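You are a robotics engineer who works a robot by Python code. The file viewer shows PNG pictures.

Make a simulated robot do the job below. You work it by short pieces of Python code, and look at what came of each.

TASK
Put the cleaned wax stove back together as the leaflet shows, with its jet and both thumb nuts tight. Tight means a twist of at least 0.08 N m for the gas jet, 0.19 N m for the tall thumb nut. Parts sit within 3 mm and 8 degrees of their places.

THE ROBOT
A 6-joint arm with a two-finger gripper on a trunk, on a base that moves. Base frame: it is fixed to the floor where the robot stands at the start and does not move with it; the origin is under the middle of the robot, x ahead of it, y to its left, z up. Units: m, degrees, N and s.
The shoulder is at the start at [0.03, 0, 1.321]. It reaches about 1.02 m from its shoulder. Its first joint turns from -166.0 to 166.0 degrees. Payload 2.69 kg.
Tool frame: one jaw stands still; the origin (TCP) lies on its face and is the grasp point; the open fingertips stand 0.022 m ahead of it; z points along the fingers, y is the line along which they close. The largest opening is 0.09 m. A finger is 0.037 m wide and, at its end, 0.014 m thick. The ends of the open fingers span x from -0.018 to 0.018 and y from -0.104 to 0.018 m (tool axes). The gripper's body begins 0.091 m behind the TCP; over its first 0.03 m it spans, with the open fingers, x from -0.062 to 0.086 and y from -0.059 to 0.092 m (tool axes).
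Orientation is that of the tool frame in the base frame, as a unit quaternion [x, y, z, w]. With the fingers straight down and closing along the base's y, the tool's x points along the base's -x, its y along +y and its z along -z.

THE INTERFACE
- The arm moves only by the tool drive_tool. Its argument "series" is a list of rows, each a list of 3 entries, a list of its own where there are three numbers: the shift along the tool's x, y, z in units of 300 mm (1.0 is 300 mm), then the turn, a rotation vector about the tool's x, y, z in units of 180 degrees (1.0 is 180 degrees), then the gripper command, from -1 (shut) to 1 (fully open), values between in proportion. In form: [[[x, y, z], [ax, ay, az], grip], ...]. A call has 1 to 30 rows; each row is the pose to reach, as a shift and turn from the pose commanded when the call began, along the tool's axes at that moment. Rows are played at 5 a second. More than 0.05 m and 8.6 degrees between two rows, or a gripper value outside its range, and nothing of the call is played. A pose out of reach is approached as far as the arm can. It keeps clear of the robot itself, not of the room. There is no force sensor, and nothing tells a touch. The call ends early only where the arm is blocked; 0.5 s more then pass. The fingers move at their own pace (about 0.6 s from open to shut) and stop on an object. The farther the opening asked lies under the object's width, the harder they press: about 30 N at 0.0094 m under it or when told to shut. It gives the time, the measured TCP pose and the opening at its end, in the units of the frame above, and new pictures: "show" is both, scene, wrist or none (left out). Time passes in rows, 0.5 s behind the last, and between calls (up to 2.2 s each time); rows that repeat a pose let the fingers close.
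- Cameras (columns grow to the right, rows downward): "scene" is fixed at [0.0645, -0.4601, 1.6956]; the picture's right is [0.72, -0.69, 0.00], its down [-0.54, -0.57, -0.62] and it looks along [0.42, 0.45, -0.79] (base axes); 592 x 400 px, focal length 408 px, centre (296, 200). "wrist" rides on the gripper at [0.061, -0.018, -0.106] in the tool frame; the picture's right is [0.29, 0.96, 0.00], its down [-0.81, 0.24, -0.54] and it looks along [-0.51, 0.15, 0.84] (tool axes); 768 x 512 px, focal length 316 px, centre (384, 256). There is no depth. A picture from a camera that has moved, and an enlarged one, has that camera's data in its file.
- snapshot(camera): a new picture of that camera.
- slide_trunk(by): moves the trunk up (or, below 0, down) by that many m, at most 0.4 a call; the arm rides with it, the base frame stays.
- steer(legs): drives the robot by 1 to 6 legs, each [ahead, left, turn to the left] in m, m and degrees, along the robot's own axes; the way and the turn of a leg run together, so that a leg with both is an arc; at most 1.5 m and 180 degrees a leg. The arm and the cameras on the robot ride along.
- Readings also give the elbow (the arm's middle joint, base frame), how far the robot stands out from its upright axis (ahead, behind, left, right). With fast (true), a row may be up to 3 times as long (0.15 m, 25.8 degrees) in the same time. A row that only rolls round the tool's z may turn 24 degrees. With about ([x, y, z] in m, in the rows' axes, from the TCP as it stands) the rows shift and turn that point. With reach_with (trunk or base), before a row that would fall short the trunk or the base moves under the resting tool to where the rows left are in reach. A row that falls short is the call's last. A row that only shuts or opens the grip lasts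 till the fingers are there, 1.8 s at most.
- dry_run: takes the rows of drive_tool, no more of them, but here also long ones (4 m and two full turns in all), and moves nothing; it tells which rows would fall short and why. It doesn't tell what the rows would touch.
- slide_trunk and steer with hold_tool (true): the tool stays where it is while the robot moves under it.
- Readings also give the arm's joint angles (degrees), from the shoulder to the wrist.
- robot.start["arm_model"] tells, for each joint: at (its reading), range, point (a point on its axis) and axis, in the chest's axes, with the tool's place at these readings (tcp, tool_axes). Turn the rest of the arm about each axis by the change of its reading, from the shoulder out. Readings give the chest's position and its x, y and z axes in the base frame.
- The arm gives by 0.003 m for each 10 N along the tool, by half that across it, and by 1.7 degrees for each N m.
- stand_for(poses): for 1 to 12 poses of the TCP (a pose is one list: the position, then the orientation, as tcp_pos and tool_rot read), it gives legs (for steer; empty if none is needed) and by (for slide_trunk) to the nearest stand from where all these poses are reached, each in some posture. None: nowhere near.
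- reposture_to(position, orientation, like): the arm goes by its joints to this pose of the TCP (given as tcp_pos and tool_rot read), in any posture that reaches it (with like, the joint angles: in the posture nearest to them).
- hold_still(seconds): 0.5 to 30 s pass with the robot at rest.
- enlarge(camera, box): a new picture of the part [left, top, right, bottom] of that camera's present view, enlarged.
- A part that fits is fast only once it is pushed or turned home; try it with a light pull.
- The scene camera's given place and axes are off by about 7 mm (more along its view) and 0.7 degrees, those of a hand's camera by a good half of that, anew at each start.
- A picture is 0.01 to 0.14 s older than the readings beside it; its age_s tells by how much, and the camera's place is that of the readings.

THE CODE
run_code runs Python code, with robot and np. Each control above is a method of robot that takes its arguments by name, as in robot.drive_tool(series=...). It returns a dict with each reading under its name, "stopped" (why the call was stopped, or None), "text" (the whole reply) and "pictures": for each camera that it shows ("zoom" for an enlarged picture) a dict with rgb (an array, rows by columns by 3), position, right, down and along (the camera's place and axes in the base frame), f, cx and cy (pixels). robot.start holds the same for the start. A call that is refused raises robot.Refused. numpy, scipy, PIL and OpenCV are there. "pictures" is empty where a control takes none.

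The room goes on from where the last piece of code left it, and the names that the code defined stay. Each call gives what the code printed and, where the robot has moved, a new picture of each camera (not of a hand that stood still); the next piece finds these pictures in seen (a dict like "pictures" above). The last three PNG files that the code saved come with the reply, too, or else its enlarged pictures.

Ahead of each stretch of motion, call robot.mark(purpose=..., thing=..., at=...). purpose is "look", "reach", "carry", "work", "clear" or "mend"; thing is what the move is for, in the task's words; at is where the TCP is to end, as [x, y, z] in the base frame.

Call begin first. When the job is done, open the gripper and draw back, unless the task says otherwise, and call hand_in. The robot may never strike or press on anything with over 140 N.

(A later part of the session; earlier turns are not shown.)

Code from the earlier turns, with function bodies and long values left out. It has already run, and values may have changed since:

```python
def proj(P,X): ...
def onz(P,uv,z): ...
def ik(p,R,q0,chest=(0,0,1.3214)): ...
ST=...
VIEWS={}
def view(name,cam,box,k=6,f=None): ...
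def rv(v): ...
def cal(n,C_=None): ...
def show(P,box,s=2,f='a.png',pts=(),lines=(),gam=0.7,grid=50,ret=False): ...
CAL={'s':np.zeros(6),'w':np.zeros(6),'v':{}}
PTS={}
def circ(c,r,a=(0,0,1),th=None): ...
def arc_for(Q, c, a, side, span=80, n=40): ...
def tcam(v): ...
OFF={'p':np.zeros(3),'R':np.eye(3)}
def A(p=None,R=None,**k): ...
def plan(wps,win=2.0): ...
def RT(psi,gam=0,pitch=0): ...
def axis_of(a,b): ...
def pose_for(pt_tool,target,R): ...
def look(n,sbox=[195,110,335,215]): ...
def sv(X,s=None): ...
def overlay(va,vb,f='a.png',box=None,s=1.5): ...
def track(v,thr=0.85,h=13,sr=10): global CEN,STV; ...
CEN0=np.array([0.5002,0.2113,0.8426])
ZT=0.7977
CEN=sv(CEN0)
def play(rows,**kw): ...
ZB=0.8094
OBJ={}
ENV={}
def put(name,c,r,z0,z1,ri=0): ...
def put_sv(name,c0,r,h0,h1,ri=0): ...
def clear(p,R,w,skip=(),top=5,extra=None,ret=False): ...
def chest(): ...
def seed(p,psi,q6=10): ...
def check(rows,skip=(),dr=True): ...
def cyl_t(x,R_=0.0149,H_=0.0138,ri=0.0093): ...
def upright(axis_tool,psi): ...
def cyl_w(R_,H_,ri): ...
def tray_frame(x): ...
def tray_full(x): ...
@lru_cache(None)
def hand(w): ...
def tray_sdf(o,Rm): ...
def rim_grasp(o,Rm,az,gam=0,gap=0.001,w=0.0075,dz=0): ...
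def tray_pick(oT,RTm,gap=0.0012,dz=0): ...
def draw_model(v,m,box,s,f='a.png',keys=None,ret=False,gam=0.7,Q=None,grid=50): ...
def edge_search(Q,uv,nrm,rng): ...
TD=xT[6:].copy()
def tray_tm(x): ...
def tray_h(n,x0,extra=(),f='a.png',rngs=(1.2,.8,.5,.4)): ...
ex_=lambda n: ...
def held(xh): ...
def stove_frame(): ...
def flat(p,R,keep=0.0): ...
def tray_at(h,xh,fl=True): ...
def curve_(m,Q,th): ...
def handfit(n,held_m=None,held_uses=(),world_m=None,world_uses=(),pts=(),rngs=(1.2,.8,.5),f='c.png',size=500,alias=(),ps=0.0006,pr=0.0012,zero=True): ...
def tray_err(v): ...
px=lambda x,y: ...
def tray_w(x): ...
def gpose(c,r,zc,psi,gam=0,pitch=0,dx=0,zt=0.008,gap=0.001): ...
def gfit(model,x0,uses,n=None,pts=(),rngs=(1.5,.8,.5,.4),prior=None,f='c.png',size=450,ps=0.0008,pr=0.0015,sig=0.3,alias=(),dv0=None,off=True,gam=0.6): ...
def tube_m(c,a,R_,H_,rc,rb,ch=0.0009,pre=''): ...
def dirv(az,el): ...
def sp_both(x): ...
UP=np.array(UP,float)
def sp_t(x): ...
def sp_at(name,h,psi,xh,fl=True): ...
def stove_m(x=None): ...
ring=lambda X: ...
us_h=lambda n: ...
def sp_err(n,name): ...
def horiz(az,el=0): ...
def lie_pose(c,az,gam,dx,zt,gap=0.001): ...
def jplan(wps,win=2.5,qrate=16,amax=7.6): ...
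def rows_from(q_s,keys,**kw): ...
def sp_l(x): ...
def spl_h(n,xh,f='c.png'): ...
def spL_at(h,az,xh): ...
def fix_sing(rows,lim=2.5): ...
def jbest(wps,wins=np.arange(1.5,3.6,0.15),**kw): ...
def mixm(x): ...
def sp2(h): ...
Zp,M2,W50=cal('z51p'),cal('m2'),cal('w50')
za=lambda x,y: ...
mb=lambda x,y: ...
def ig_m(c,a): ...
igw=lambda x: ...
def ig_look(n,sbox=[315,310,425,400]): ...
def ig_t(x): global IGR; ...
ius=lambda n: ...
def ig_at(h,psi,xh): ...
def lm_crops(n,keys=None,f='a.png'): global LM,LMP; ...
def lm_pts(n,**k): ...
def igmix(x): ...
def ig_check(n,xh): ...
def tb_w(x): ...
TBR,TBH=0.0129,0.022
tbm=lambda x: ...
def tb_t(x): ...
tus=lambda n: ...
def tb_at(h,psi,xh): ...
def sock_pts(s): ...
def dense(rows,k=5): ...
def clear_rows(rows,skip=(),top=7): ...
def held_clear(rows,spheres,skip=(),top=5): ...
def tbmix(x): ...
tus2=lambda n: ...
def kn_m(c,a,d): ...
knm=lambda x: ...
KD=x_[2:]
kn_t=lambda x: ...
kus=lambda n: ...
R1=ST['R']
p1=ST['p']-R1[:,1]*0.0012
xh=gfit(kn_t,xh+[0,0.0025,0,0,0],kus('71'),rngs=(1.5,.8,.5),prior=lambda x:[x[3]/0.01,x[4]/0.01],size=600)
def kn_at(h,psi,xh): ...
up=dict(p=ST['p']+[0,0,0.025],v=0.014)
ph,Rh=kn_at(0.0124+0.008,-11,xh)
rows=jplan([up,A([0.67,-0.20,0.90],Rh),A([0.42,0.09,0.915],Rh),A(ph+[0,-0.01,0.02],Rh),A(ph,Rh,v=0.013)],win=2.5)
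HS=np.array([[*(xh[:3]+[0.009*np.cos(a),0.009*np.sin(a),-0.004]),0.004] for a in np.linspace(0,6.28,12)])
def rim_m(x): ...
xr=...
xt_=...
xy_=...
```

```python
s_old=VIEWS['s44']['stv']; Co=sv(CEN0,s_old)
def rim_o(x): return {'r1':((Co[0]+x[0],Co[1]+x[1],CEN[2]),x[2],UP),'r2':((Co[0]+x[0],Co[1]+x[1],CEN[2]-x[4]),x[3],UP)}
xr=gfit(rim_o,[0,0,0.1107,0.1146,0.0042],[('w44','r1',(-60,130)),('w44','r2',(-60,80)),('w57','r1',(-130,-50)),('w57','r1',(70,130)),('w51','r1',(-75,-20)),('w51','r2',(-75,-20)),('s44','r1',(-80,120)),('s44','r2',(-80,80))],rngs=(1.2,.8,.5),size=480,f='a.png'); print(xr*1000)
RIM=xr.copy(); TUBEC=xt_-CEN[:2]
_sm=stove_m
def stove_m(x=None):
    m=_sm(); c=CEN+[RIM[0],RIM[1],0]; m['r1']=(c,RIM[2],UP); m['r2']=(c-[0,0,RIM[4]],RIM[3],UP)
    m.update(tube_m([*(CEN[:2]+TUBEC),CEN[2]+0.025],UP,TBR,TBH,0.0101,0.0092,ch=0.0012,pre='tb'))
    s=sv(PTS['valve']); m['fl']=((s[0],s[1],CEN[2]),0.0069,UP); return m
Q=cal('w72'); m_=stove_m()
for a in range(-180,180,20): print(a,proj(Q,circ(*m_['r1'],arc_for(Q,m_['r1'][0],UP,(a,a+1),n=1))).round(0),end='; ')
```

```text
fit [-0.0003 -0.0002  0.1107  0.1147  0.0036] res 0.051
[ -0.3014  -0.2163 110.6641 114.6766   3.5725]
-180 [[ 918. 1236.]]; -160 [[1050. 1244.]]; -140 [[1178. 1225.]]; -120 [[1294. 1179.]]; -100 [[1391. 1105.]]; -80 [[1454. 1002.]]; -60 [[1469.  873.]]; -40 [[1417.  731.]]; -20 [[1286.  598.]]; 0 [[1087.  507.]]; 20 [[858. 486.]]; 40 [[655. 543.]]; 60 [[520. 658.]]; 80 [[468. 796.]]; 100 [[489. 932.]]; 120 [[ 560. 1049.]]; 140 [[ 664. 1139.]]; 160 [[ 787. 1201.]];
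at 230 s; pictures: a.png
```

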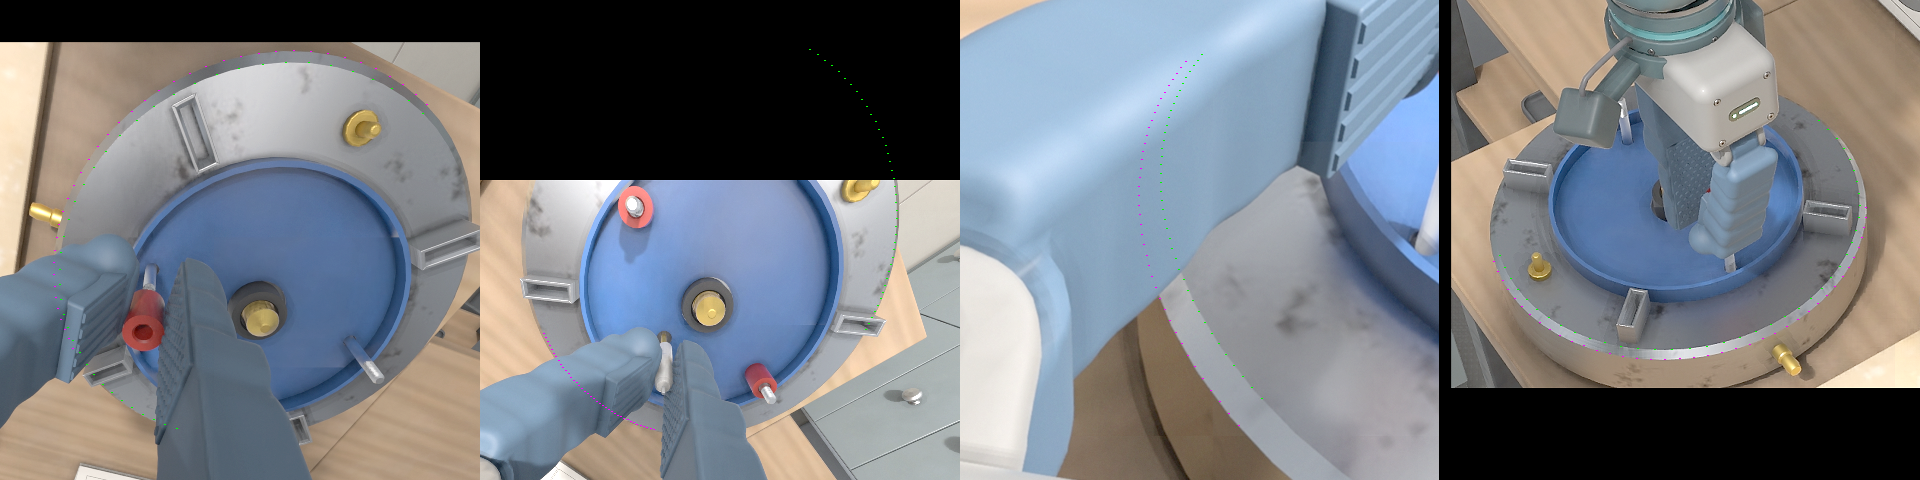

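```python
RIM[:2]=0
def knmix(x): return {**stove_m(),**{'h'+k:v for k,v in kn_t(x).items()}}
def kn_fit(n,xh,dv0=None,f='c.png',extra=()):
    w='w'+n
    us=[(a,'h'+b,c) for a,b,c in kus(n)]+[(w,'r1',(-8,8)),(w,'r1',(-48,-22)),(w,'r2',(-75,50)),(w,'tbtop','all'),(w,'tbside','all'),(w,'ttop',(-190,-170)),(w,'ttop',(125,170)),(w,'ttopi',(125,190))]+list(extra)
    xh=gfit(knmix,xh,us,n,dv0=dv0,rngs=(2.5,1.5,.8,.5),prior=lambda x:[x[3]/0.005,x[4]/0.005],size=900,f=f,ps=0.0012)
    p,R=cal(w)['tool']; print('knob foot - spindle top',((p+R@xh[:3]-sv(PTS['valve']))*1000).round(2)); return xh
xh=kn_fit('72',xh)
view('z72','wrist',[330,180,390,215],6); CAL['v']['z72']=CAL['v']['w72'].copy(); draw_model('z72',{'fl':stove_m()['fl']},[0,0,360,210],3,'a.png')
```

```text
fit [-0.0041 -0.0132  0.0255 -0.0025  0.0009] res 0.090 dv [-0.36  1.01  0.33] [-0.14 -0.29  0.01]
OFF [-1.69 -0.26  0.65] [-0.3  -0.29  0.23]
knob foot - spindle top [-1.05  0.45  5.17]
at 230 s; pictures: c.png, a.png
```

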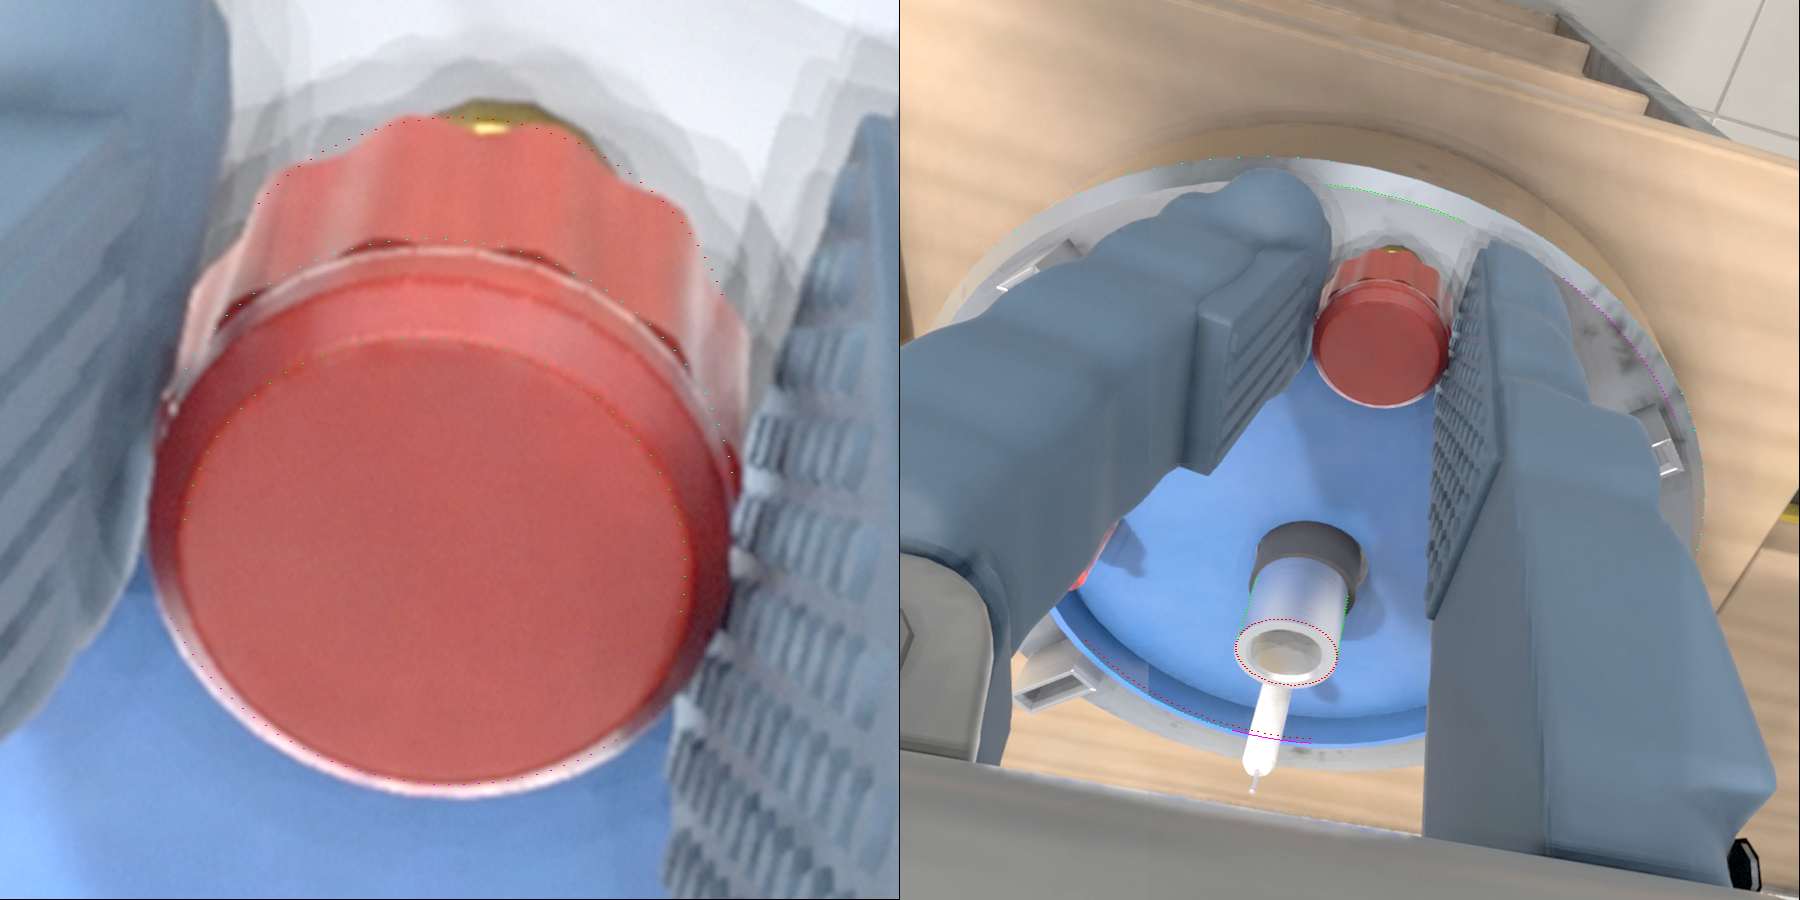

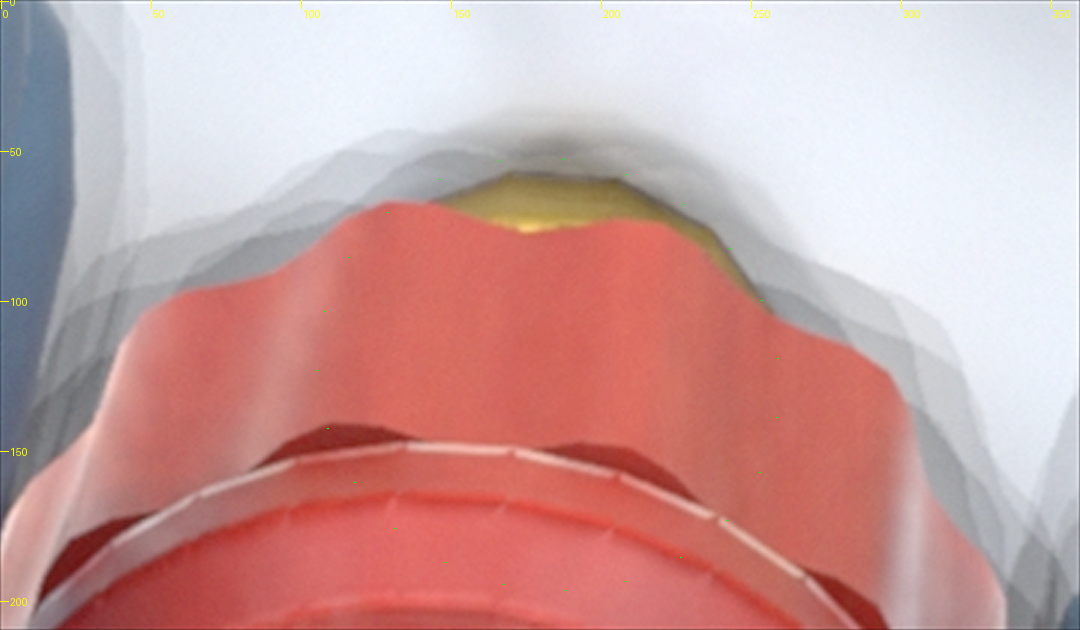

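```python
xh=np.array([-0.0036,-0.0131,0.0239,0.0,0.0])
OFF['R']=rv(np.radians([-0.2,-0.1,0.2])); OFF['p']=np.array([-0.0012,-0.0003,0.0009])
rows=plan([A(*kn_at(0.0145,-11,xh),n=1.5),A(*kn_at(0.0112,-11,xh),v=0.003)],win=1.5); play(rows)
look('73',[175,120,315,225]); track('s73')
def hand_fit(n,us,dv0=None,f='c.png',pts=(),rngs=(2,1.2,.8,.5),size=800,alias=()):
    gfit(stove_m,[0.],[('w'+n,b,c) for b,c in us],n,dv0=dv0,pts=pts,rngs=rngs,prior=lambda x:x,size=size,f=f,ps=0.0012,pr=0.0007,alias=alias)
hand_fit('73',[('r1',(-8,8)),('r1',(-48,-22)),('r2',(-75,50)),('tbtop','all'),('tbside','all'),('ttop',(-190,-170)),('ttop',(125,170)),('ttopi',(125,190))],dv0=CAL['v']['w72']*[1,1,1,0,0,0])
p,R=cal('w73')['tool']; print('knob foot - spindle top',((p+R@xh[:3]-sv(PTS['valve']))*1000).round(2))
print(gfit(kn_t,xh,kus('73'),rngs=(1,.6,.4),prior=lambda x:[x[3]/0.02,x[4]/0.02,(x[2]-xh[2])/0.0003],f='a.png'))
```

```text
t 231.3 tcp [0.3986 0.2216 0.8807] yaw -11.2 open 0.0258 | meas-cmd mm [-0.8 -0.6 -0.1] deg [ 0.01 -0.35 -0.05] q [-31.0, 37.9, 0.0, 125.6, -0.1, 16.0, 42.3] 
stove shift mm [ -8.76 -21.01] turn deg -3.17 24 feat, res 0.22
fit [0.] res 0.038 dv [-0.33  0.34  0.96] [-0.01  0.01  0.  ]
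OFF [-1.3  -0.47  0.37] [-0.04 -0.37 -0.02]
knob foot - spindle top [-0.04 -0.16 -1.73]
fit [-0.0037 -0.0131  0.0238  0.0038 -0.0028] res 0.043
[-0.0037 -0.0131  0.0238  0.0038 -0.0028]
at 231 s; pictures: scene, wrist, c.png, a.png
```

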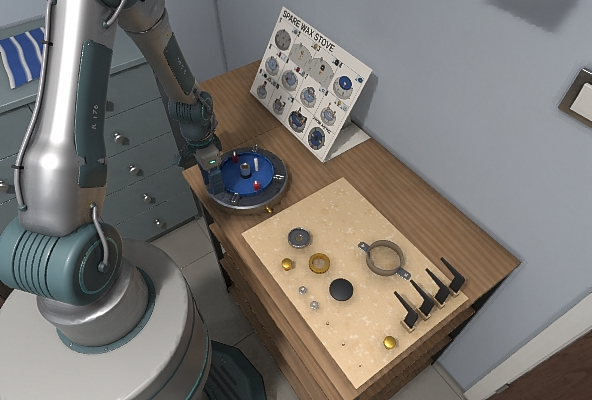

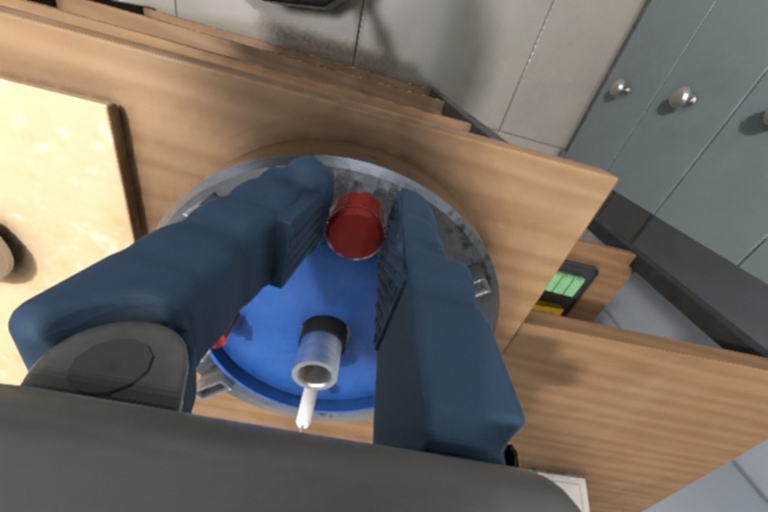

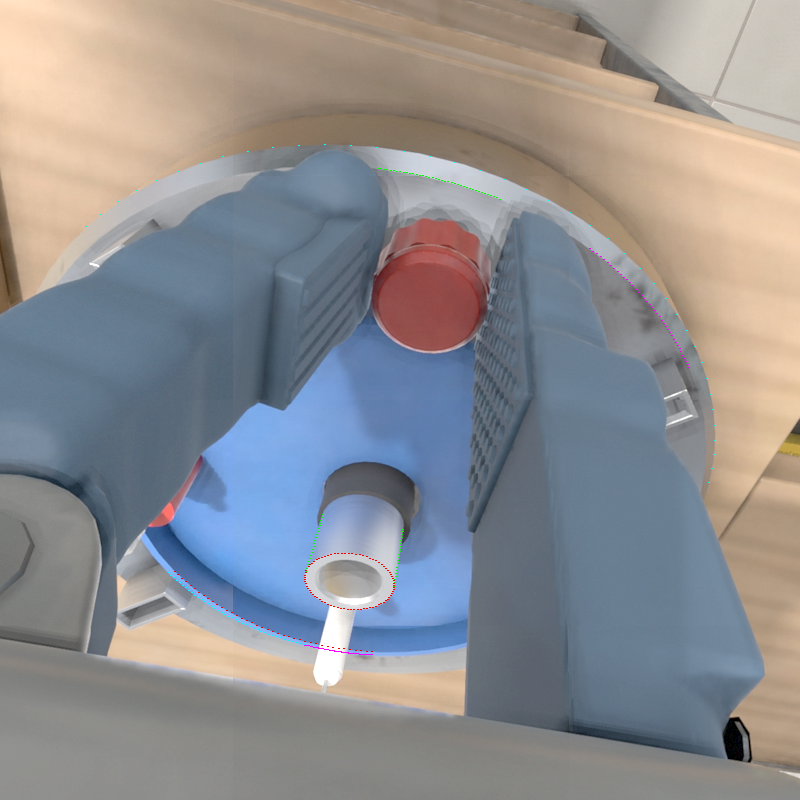

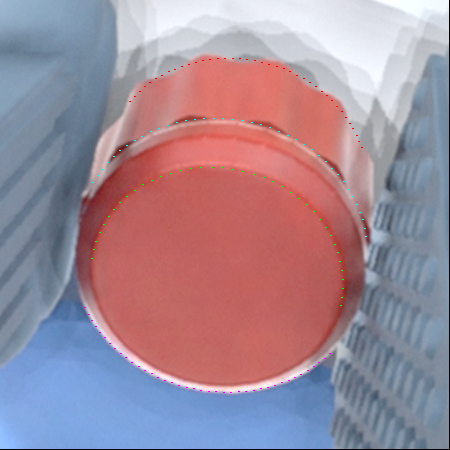

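```python
rows=plan([dict(p=ST['p']+[0,0,-0.0145],v=0.004)],win=1.5); play(rows)
look('74',[175,120,315,225]); track('s74')
KU=[('r1',(-8,8)),('r1',(-48,-22)),('r2',(-75,50)),('tbtop','all'),('tbside','all'),('ttop',(-190,-170)),('ttop',(125,170)),('ttopi',(125,190))]
hand_fit('74',KU,dv0=CAL['v']['w73'],f=None)
x_=gfit(kn_t,xh,kus('74'),rngs=(1.5,1,.6,.4),prior=lambda x:[x[3]/0.02,x[4]/0.02,(x[0]-xh[0])/0.0003],f='a.png')
p,R=cal('w74')['tool']; print('knob foot above stove',((p+R@x_[:3]-sv(PTS['valve']))*1000+[0,0,16.4]).round(2))
# flange height from the side view
so=VIEWS['s51']['stv']; v0=sv(PTS['valve'],so)
gfit(lambda x:{'t':((v0[0]+x[2],v0[1]+x[3],CEN[2]+x[0]),x[1],UP),'b':((v0[0]+x[2],v0[1]+x[3],CEN[2]),x[1]+0.0002,UP),'s':((v0[0]+x[2],v0[1]+x[3],CEN[2]+x[0]),0.003,UP)},[0.004,0.0066,0,0],[('w51','t',(90,150)),('w51','t',(-150,-90)),('w51','b','near'),('w51','s','near'),('w44','b','near'),('w44','s','near')],rngs=(1,.6,.4),f='b.png')
```

```text
t 232.6 tcp [0.3985 0.2222 0.8714] yaw -11.3 open 0.0258 | meas-cmd mm [-0.9 -0.   5.1] deg [-0.1  -0.22 -0.05] q [-30.9, 39.5, 0.0, 125.1, 0.1, 15.1, 42.2] 
stove shift mm [ -8.62 -21.25] turn deg -3.01 24 feat, res 0.30
fit [0.] res 0.036 dv [0.14 0.28 0.27] [-0.01 -0.01  0.  ]
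OFF [-1.28 -0.4   4.93] [-0.07 -0.21 -0.02]
fit [-0.0036 -0.0132  0.0236  0.0026  0.0002] res 0.035
knob foot above stove [-0.23  0.31  5.04]
fit [0.0042 0.0066 0.0001 0.0002] res 0.033
at 233 s; pictures: scene, wrist, a.png, b.png
```

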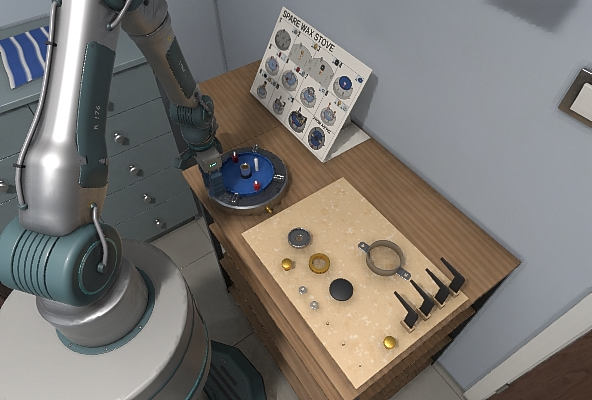

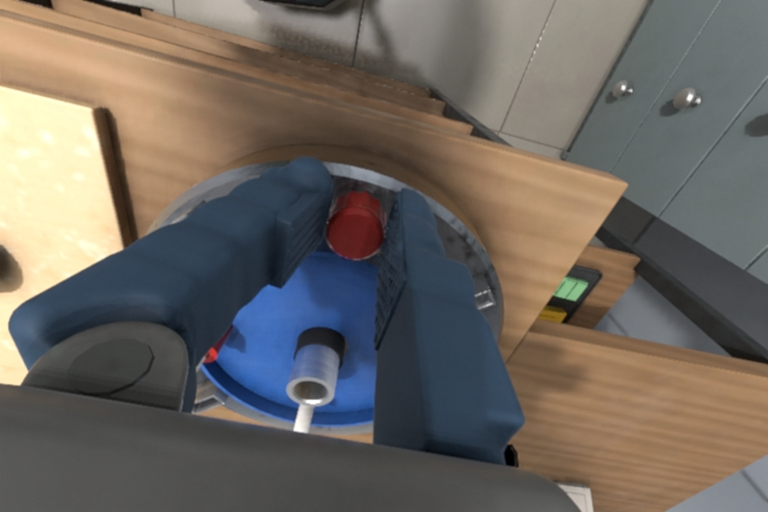

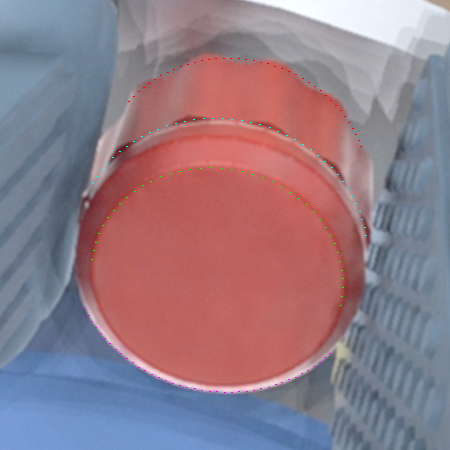

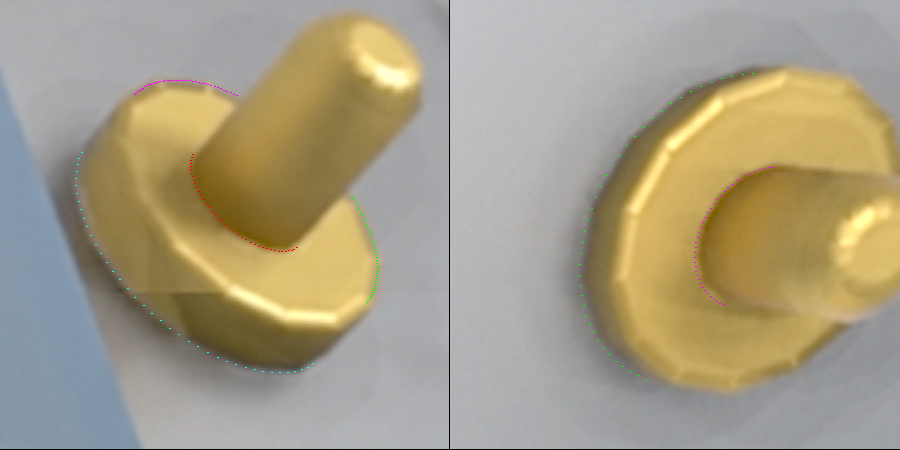

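```python
robot.mark(purpose='work',thing='knob',at=[0.3985,0.2222,0.8705])
p0=ST['p'].copy(); R1=ST['R']; w=ST['w']
play([(p0+[0,0,-0.002],R1,w),(p0+[0,0,-0.004],R1,w)])
look('75',[175,120,315,225]); track('s75'); hand_fit('75',KU,dv0=CAL['v']['w74'],f=None)
x_=gfit(kn_t,xh,kus('75'),rngs=(1.5,1,.6,.4),prior=lambda x:[x[3]/0.02,x[4]/0.02,(x[0]-xh[0])/0.0003],f=None)
p,R=cal('w75')['tool']; print('knob foot above stove',((p+R@x_[:3]-sv(PTS['valve']))*1000+[0,0,16.4]).round(2))
overlay('s74','s75','a.png',[150,280,350,480],4)
```

```text
t 233.3 tcp [0.3987 0.221  0.8685] yaw -11.3 open 0.0259 | meas-cmd mm [-0.7 -1.2  6.2] deg [-0.21 -0.21 -0.05] q [-31.0, 39.9, 0.0, 124.9, -0.5, 14.8, 42.7] 
stove shift mm [ -8.65 -21.27] turn deg -3.01 24 feat, res 0.31
fit [0.] res 0.036 dv [-0.37  1.13  0.29] [-0.   -0.02  0.  ]
OFF [-0.68 -0.26  6.49] [-0.22 -0.3  -0.03]
fit [-0.0034 -0.0133  0.0217  0.0096 -0.0002] res 0.043
knob foot above stove [0.23 0.35 4.52]
at 233 s; pictures: scene, wrist, a.png
```

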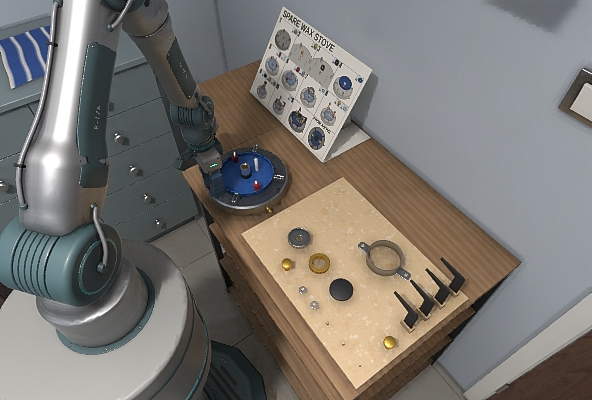

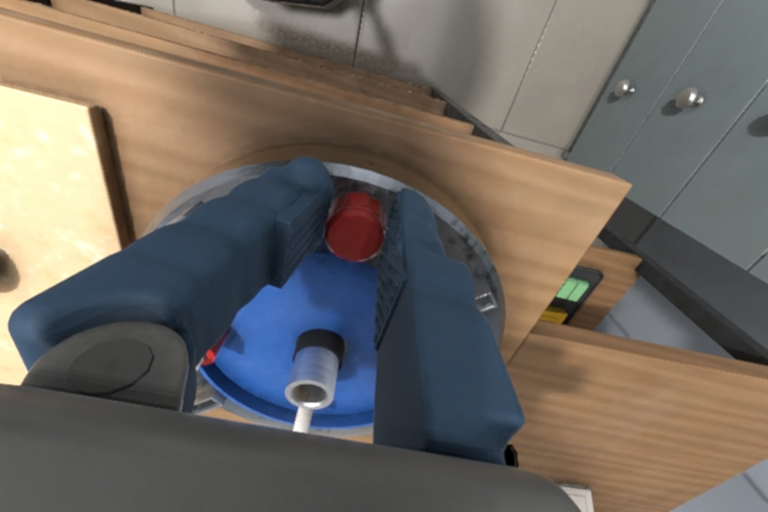

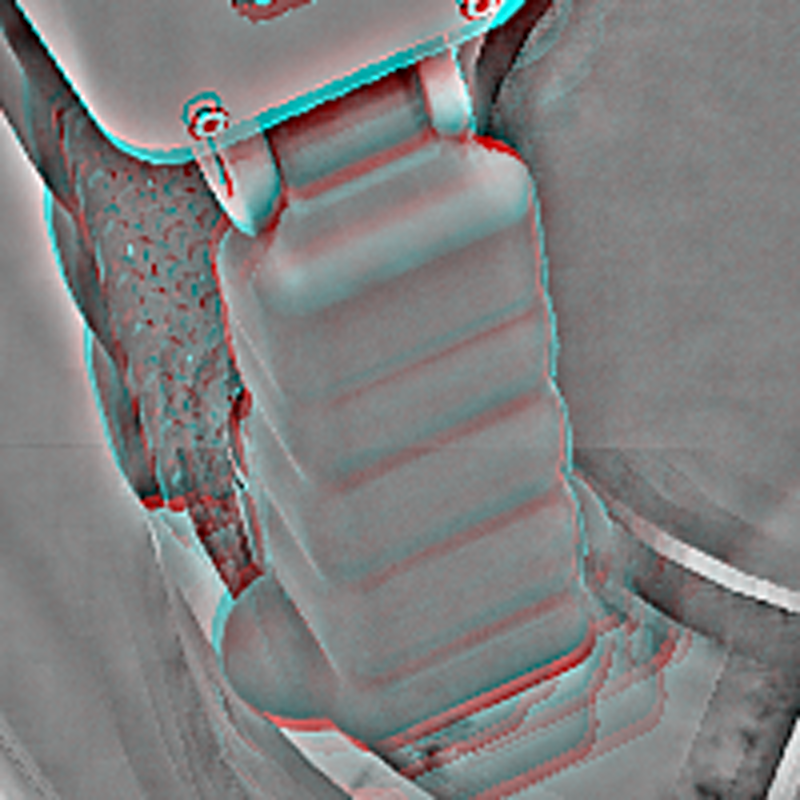

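```python
robot.mark(purpose='clear',thing='knob',at=[0.399,0.223,0.872])
R1=ST['R']; p0=ST['p']+[0,0,0.005]
play([(p0,R1,ST['w']),(p0,R1,0.033),(p0+R1[:,1]*0.0015+[0,0,0.001],R1,0.033)])
put_sv('knob',PTS['valve'],0.0132,0.004,0.0237)
print(OBJ['shield'], onz(M2,(196,154),ZB+0.002),onz(M2,(455,331),ZB+0.002))
def sh_m(o,Rm,d):
    Ro,Ri,H,t,ds,rh,tw,L=d; a=Rm[:,2]; o=np.array(o,float); ex,ey=Rm[:,0],Rm[:,1]
    m={'top':(o+a*H,Ro,a),'topi':(o+a*H,Ri,a),'bot':(o,Ro,a),'boti':(o,Ri,a)}
    for k,s in (('L',1),('R',-1)):
        m['h'+k]=(o+ey*s*ds+a*t,rh,a); m['hb'+k]=(o+ey*s*ds,rh,a)
        for j,sx in (('p',1),('m',-1)): m['e'+k+j]=(None,o+ey*s*0.047+ex*sx*tw+a*t,o+ey*s*(L-0.006)+ex*sx*tw+a*t,0)
        m['end'+k]=(None,o+ey*s*L-ex*0.004+a*t,o+ey*s*L+ex*0.004+a*t,0)
    return m
hL,hR=onz(M2,(196,154),ZB+0.002),onz(M2,(455,331),ZB+0.002); d=hL-hR; c=(hL+hR)/2
shw=lambda x:sh_m(x[:3],rv([0,0,x[3]]),x[4:])
us=[('m2','top','all'),('m2','topi','all'),('m2','bot',(-70,70)),('m2','boti',(120,240)),('m2','hL','all'),('m2','hR','all'),('m2','eRp','L'),('m2','eRm','L'),('m2','endR','L'),('m2','eLp','L'),('m2','endL','L'),
    ('w36','top',(-80,40)),('w36','topi',(-80,40)),('w36','top',(-200,-100)),('w36','bot',(-70,50)),('w36','hR','all'),('z51p','top','all'),('z51p','bot',(-70,70)),('z51p','hL','all')]
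xsh=gfit(shw,[c[0],c[1],ZB,np.arctan2(d[1],d[0])-np.pi/2,0.0439,0.0416,0.025,0.002,0.063,0.0036,0.0098,0.075],us,rngs=(1.5,1,.6,.4),size=620); print(np.degrees(xsh[3]))
```

```text
t 234.5 tcp [0.399  0.2207 0.8675] yaw -11.4 open 0.0325 | meas-cmd mm [-0.7 -3.  -0.8] deg [ 0.05  0.11 -0.16] q [-30.7, 39.8, 0.0, 124.9, 1.5, 15.1, 40.5] 
[ 0.5742 -0.2372  0.8092  0.8346  0.0439] [ 0.568  -0.1741  0.8114] [ 0.5795 -0.2995  0.8114]
fit [ 0.5739 -0.2368  0.8091  0.0917  0.0434  0.0409  0.0259  0.0019  0.0629  0.0036  0.0111  0.0739] res 0.039
5.251693025754712
at 235 s; pictures: scene, wrist, c.png
```

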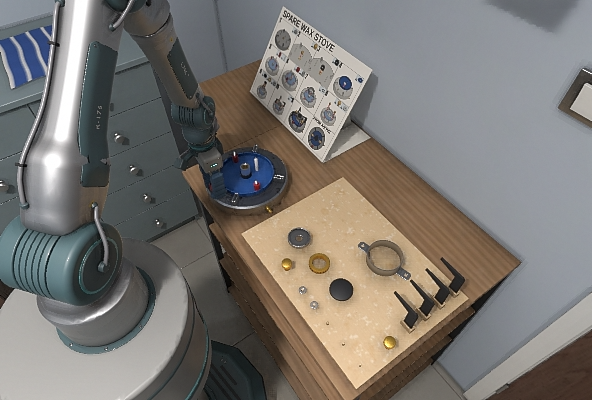

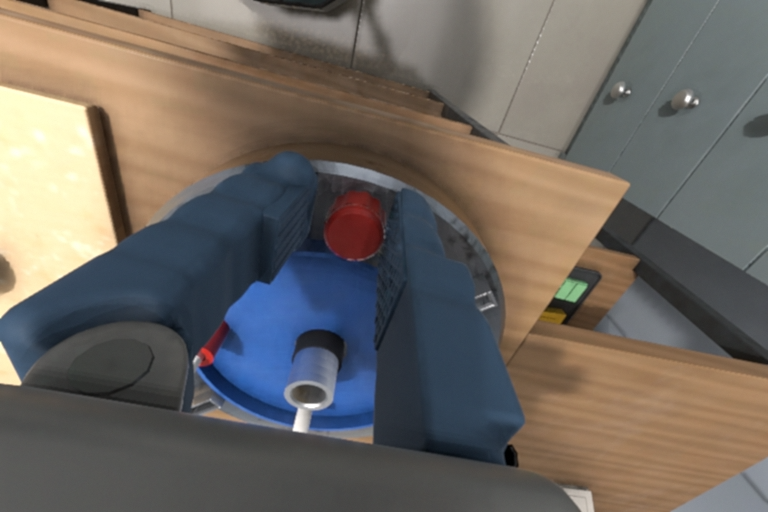

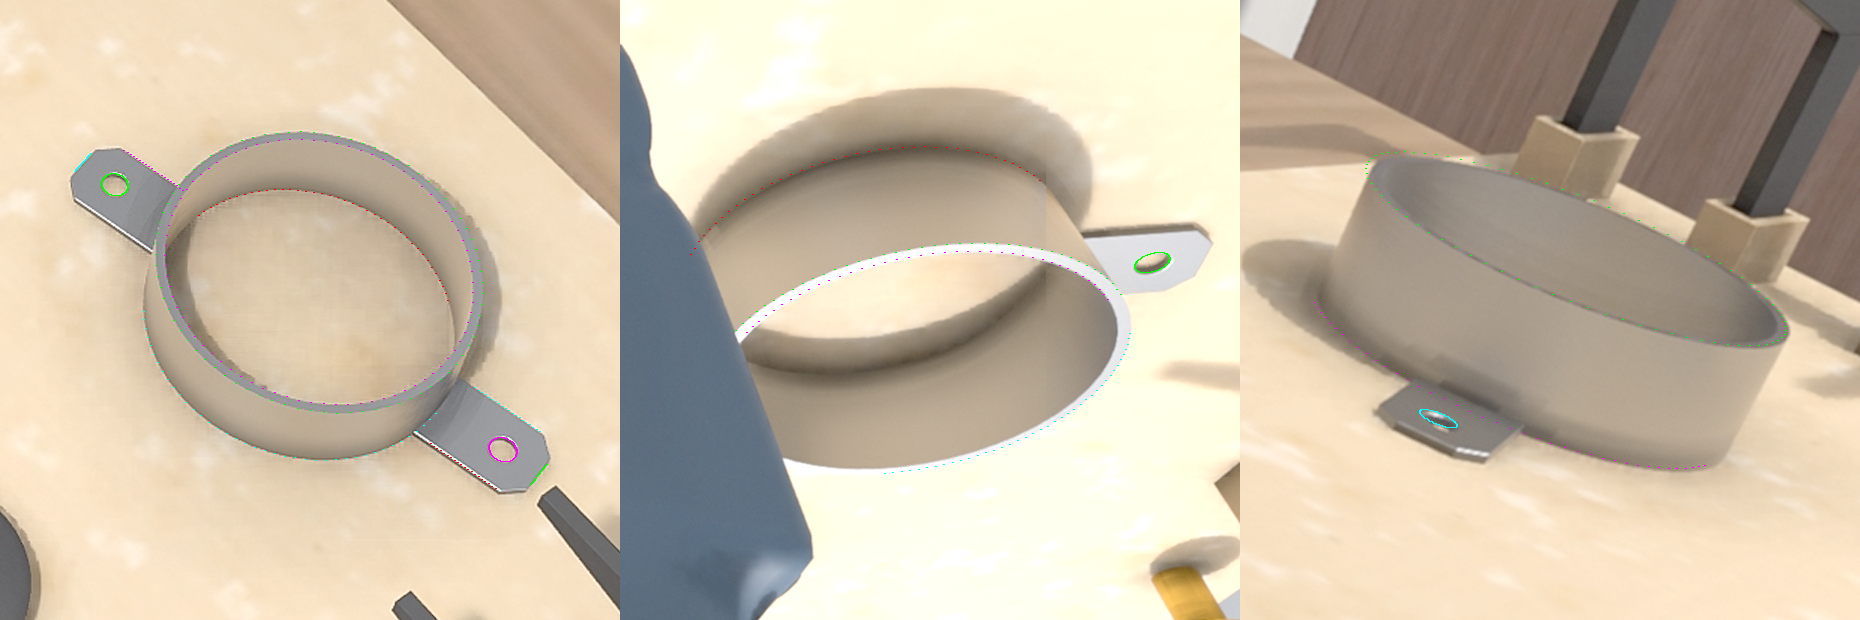

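```python
SD=xsh[4:].copy(); SD[1]=0.041; SD[2]=0.026; SD[3]=0.002
SO=np.r_[xsh[:2],ZB]; SRm=rv([0,0,xsh[3]]); put('shield',SO,SD[0],ZB,ZB+0.026,SD[1])
Rg=RT(np.degrees(xsh[3])-90); pg=pose_for([0,0.0362,0.0265],SO,Rg); clear(pg,Rg,0.013)
mid,syaw,_=stove_frame(); Rp=RT(np.degrees(syaw)-90); pp=pose_for([0,0.0378,0.0265],[mid[0],mid[1],CEN[2]+0.0242],Rp); clear(pp,Rp,0.013); print(ik(pp,Rp,seed(pp,-101,20),chest()))
up=[dict(p=ST['p']+ST['R'][:,1]*0.002+[0,0,0.004],n=1),dict(p=ST['p']+ST['R'][:,1]*0.002+[0,0,0.05],v=0.022)]
OFF['p']=np.array([0.0,-0.0005,0.001]); OFF['R']=np.eye(3)
ph=pg+[0,0,0.030]
rows=jplan(up+[A([0.41,0.14,0.935],RT(-20),w=0.013),A(ph+[-0.015,0.04,0.04],Rg),A(ph,Rg,v=0.018)],win=2.2); check(rows)
```

```text
shield/fixed 1.0  board/fixed 4.0  table/fixed 15.7  cap/back 30.4  sup1/box 50.7
tube/fixed 10.2  knob/bump 14.3  jet/fixed 17.5  collar/fixed 21.1  trayw/tip 23.3
(array([-24.8075,  38.6296,   0.    , 118.7841,  -0.2494,  22.695 , 126.1027]), np.float64(2.6693066508776405e-13))
21 rows, max turn 7.2 q min [-31.  29.   0. 100.  -0.  16.  41.] max [ 26.  49.   0. 129.   1.  31.  62.] end [ 26.  49.   0. 100.  -0.  31.  59.]
21 rows; q min [-31.  29.   0. 100.  -0.  16.  41.] max [ 26.  49.   0. 129.   1.  31.  62.] end [ 26.  49.   0. 100.  -0.  31.  59.] max step [5. 3. 0. 3. 0. 2. 2.] err 0.0
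path: knob/fixed 1.4 @0.2  trayw/tip 3.9 @0.2  stove/fixed 4.2 @0.2  trayf/fixed 5.3 @0.2  valveflange/fixed 7.9 @0.2  shield/fixed 8.4 @21.0  valve/fixed 11.7 @0.2
every row is in reach
at 235 s; pictures: scene, wrist
```

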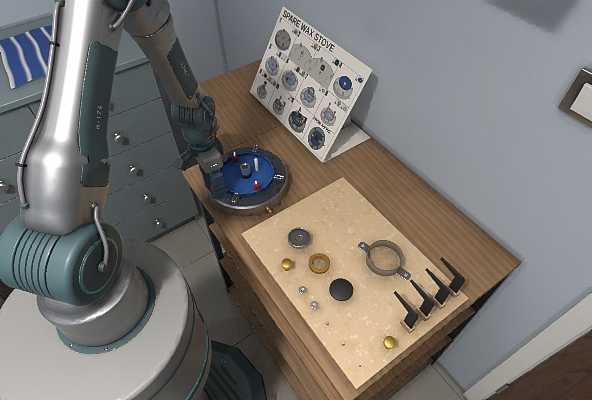

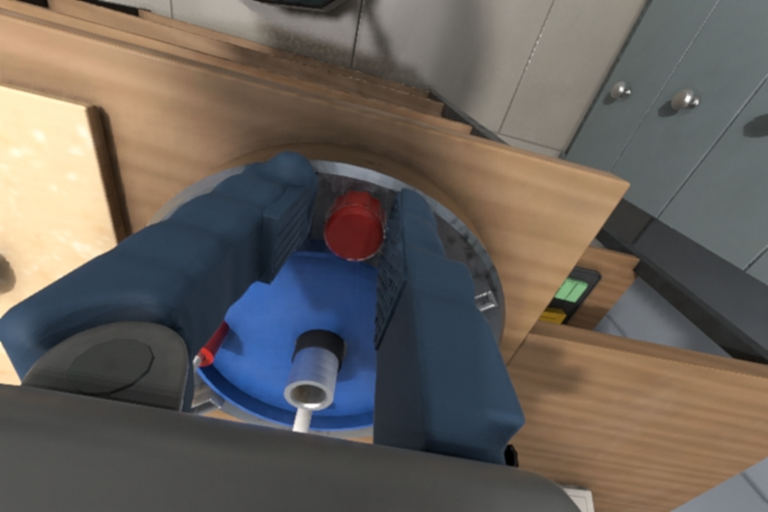

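```python
robot.mark(purpose='reach',thing='wind shield',at=[float(v) for v in pg])
play(rows); look('76',[330,200,440,300]); view('s76a','scene',[195,110,335,215],6); track('s76a')
CAL['v']['w76']=np.zeros(6)
draw_model('w76',sh_m(SO,SRm,SD),[0,0,2304,1536],0.6,'a.png',grid=200); show('s76',[0,0,660,600],1.4,'b.png'); show('s76a',[0,150,600,630],2,'c.png')
```

```text
t 239.8 tcp [ 0.5389 -0.2412  0.8645] yaw -84.9 open 0.0128 | meas-cmd mm [ 1.1 -1.6 -0.4] deg [ 0.16  0.01 -0.15] q [25.4, 49.4, 0.0, 99.9, 0.2, 30.6, 59.2] 
stove shift mm [ -8.67 -21.35] turn deg -3.08 22 feat, res 0.20
at 240 s; pictures: scene, wrist, a.png, b.png, c.png
```

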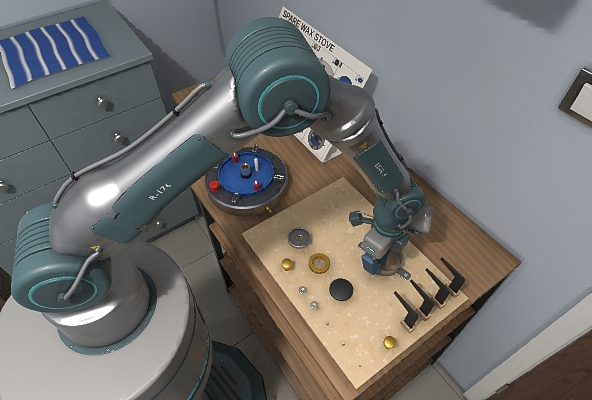

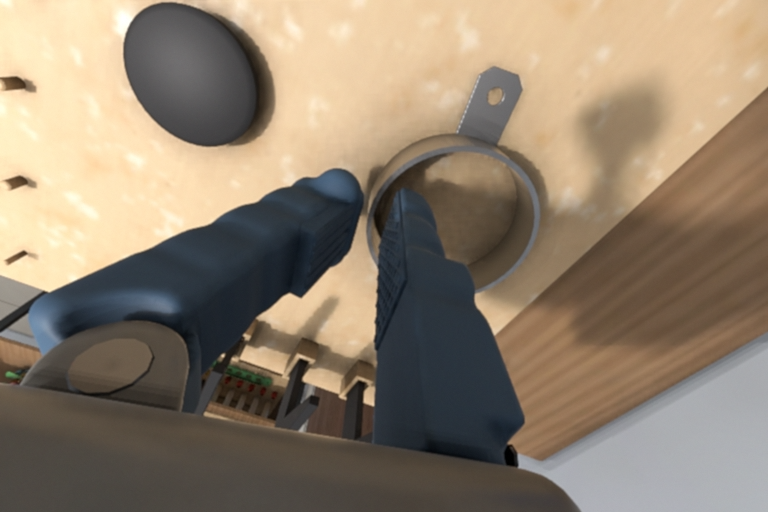

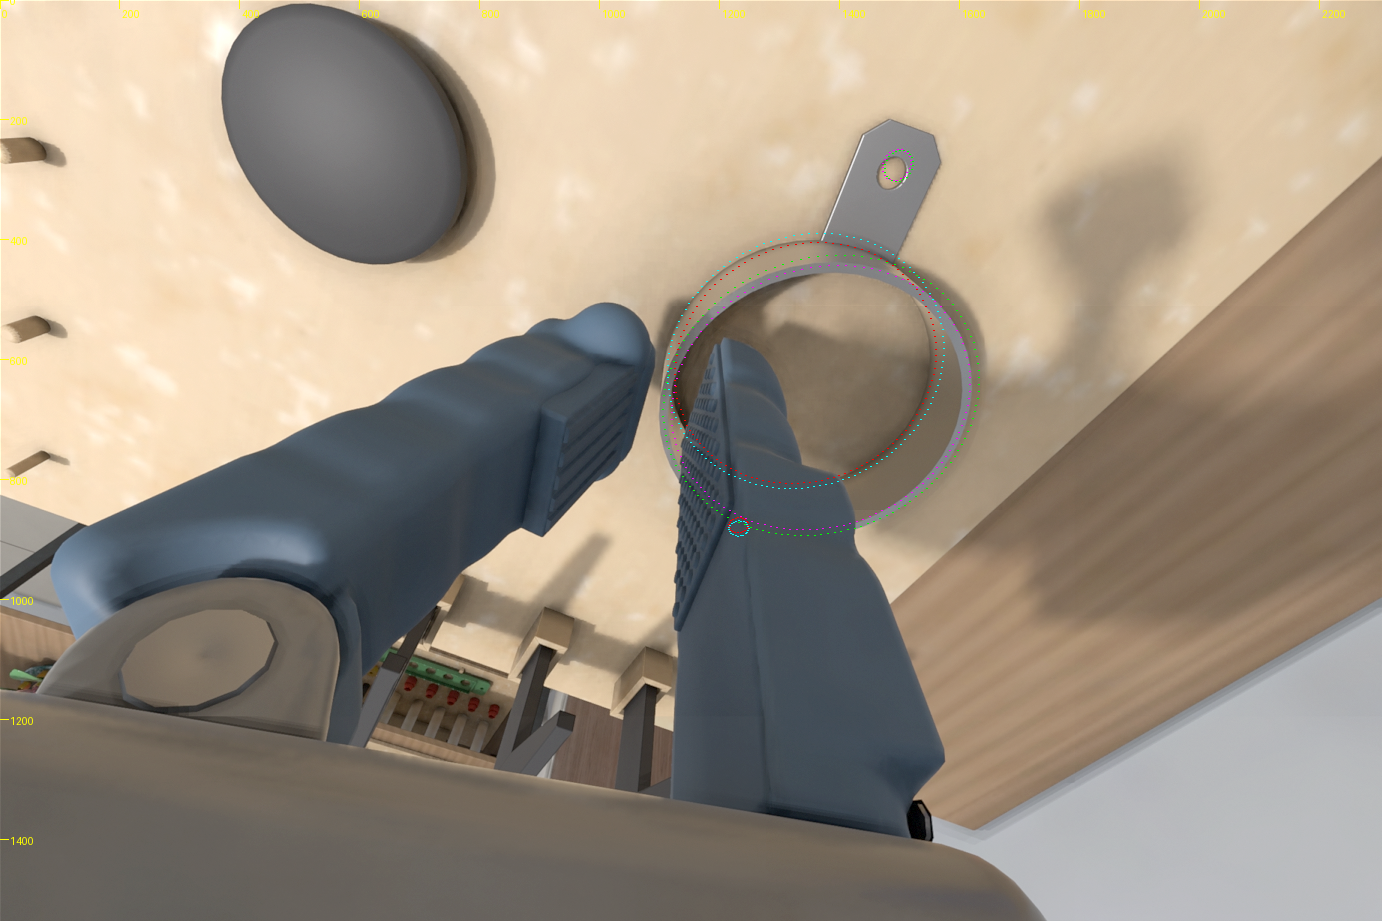

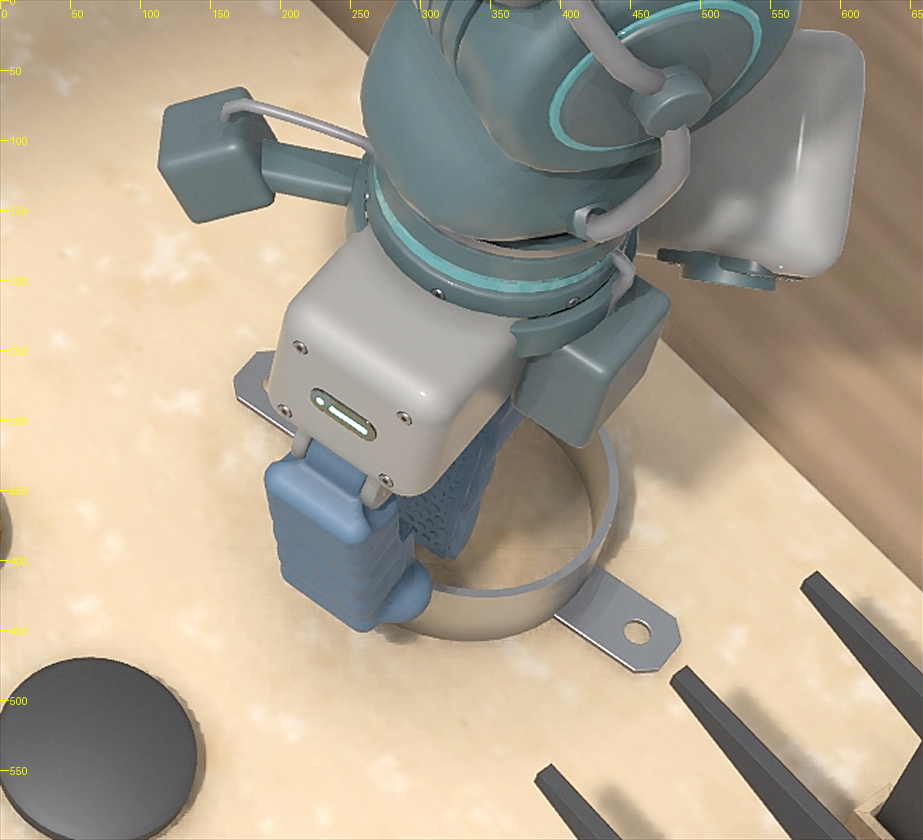

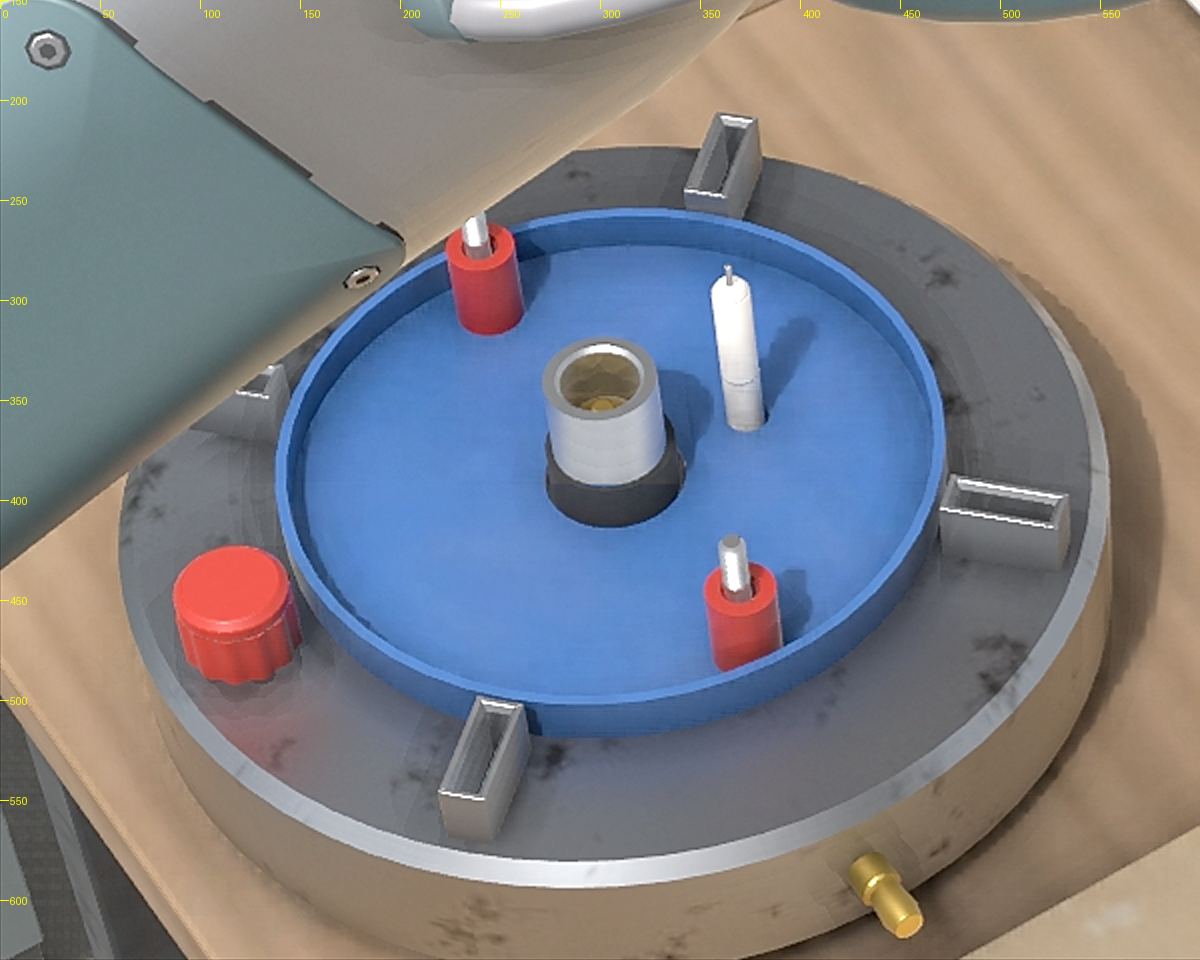

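```python
vs=sv(PTS['valve'])
x_=gfit(lambda x:kn_m(x[:3],UP,KD),[vs[0],vs[1],CEN[2]+0.0045],[('s76a','sh','far'),('s76a','seam','near'),('s76a','bot','near')],prior=lambda x:(x[:2]-vs[:2])/0.0001,f=None); print('knob foot',(x_[2]-CEN[2])*1000)
def arcs(v,mm,step=30):
    Q=tcam(v[2:]) if v.startswith('t:') else cal(v); print('; '.join('%d %s'%(a,proj(Q,circ(*mm,arc_for(Q,mm[0],mm[2],(a,a+1),n=1)))[0].round(0)) for a in range(-180,180,step)))
arcs('w76',sh_m(SO,SRm,SD)['top'])
us=[('m2','top','all'),('m2','topi','all'),('m2','bot',(-70,70)),('m2','hL','all'),('m2','hR','all'),('w76','top',(-170,110)),('w76','topi',(-170,40)),('w76','bot',(-10,90)),('w76','hL','all'),('w76','eLp','L'),('w76','eLm','L'),('w76','endL','L')]
x_=gfit(lambda x:sh_m([x[0],x[1],ZB],rv([0,0,x[2]]),x[3:]),np.r_[SO[:2],xsh[3],SD],us,'76',dv0=[0,0.002,0,0,0,0],ps=0.0015,rngs=(1.2,.8,.5,.4),prior=lambda x:(x[3:]-SD)/0.0001,size=700)
```

```text
fit [0.3993 0.2079 0.847 ] res 0.082
knob foot 4.436120143232913
-180 [1433.  878.]; -150 [1541.  817.]; -120 [1614.  716.]; -90 [1628.  593.]; -60 [1562.  483.]; -30 [1428.  427.]; 0 [1272.  453.]; 30 [1153.  548.]; 60 [1106.  670.]; 90 [1130.  782.]; 120 [1207.  859.]; 150 [1315.  892.]
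fit [ 0.5737 -0.2368  0.0916  0.0433  0.0409  0.026   0.0019  0.0629  0.0036  0.0112  0.0739] res 0.027 dv [0.32 1.97 0.72] [-0.01 -0.    0.07]
OFF [1.09 0.99 0.58] [ 0.15  0.01 -0.01]
at 240 s; pictures: c.png
```

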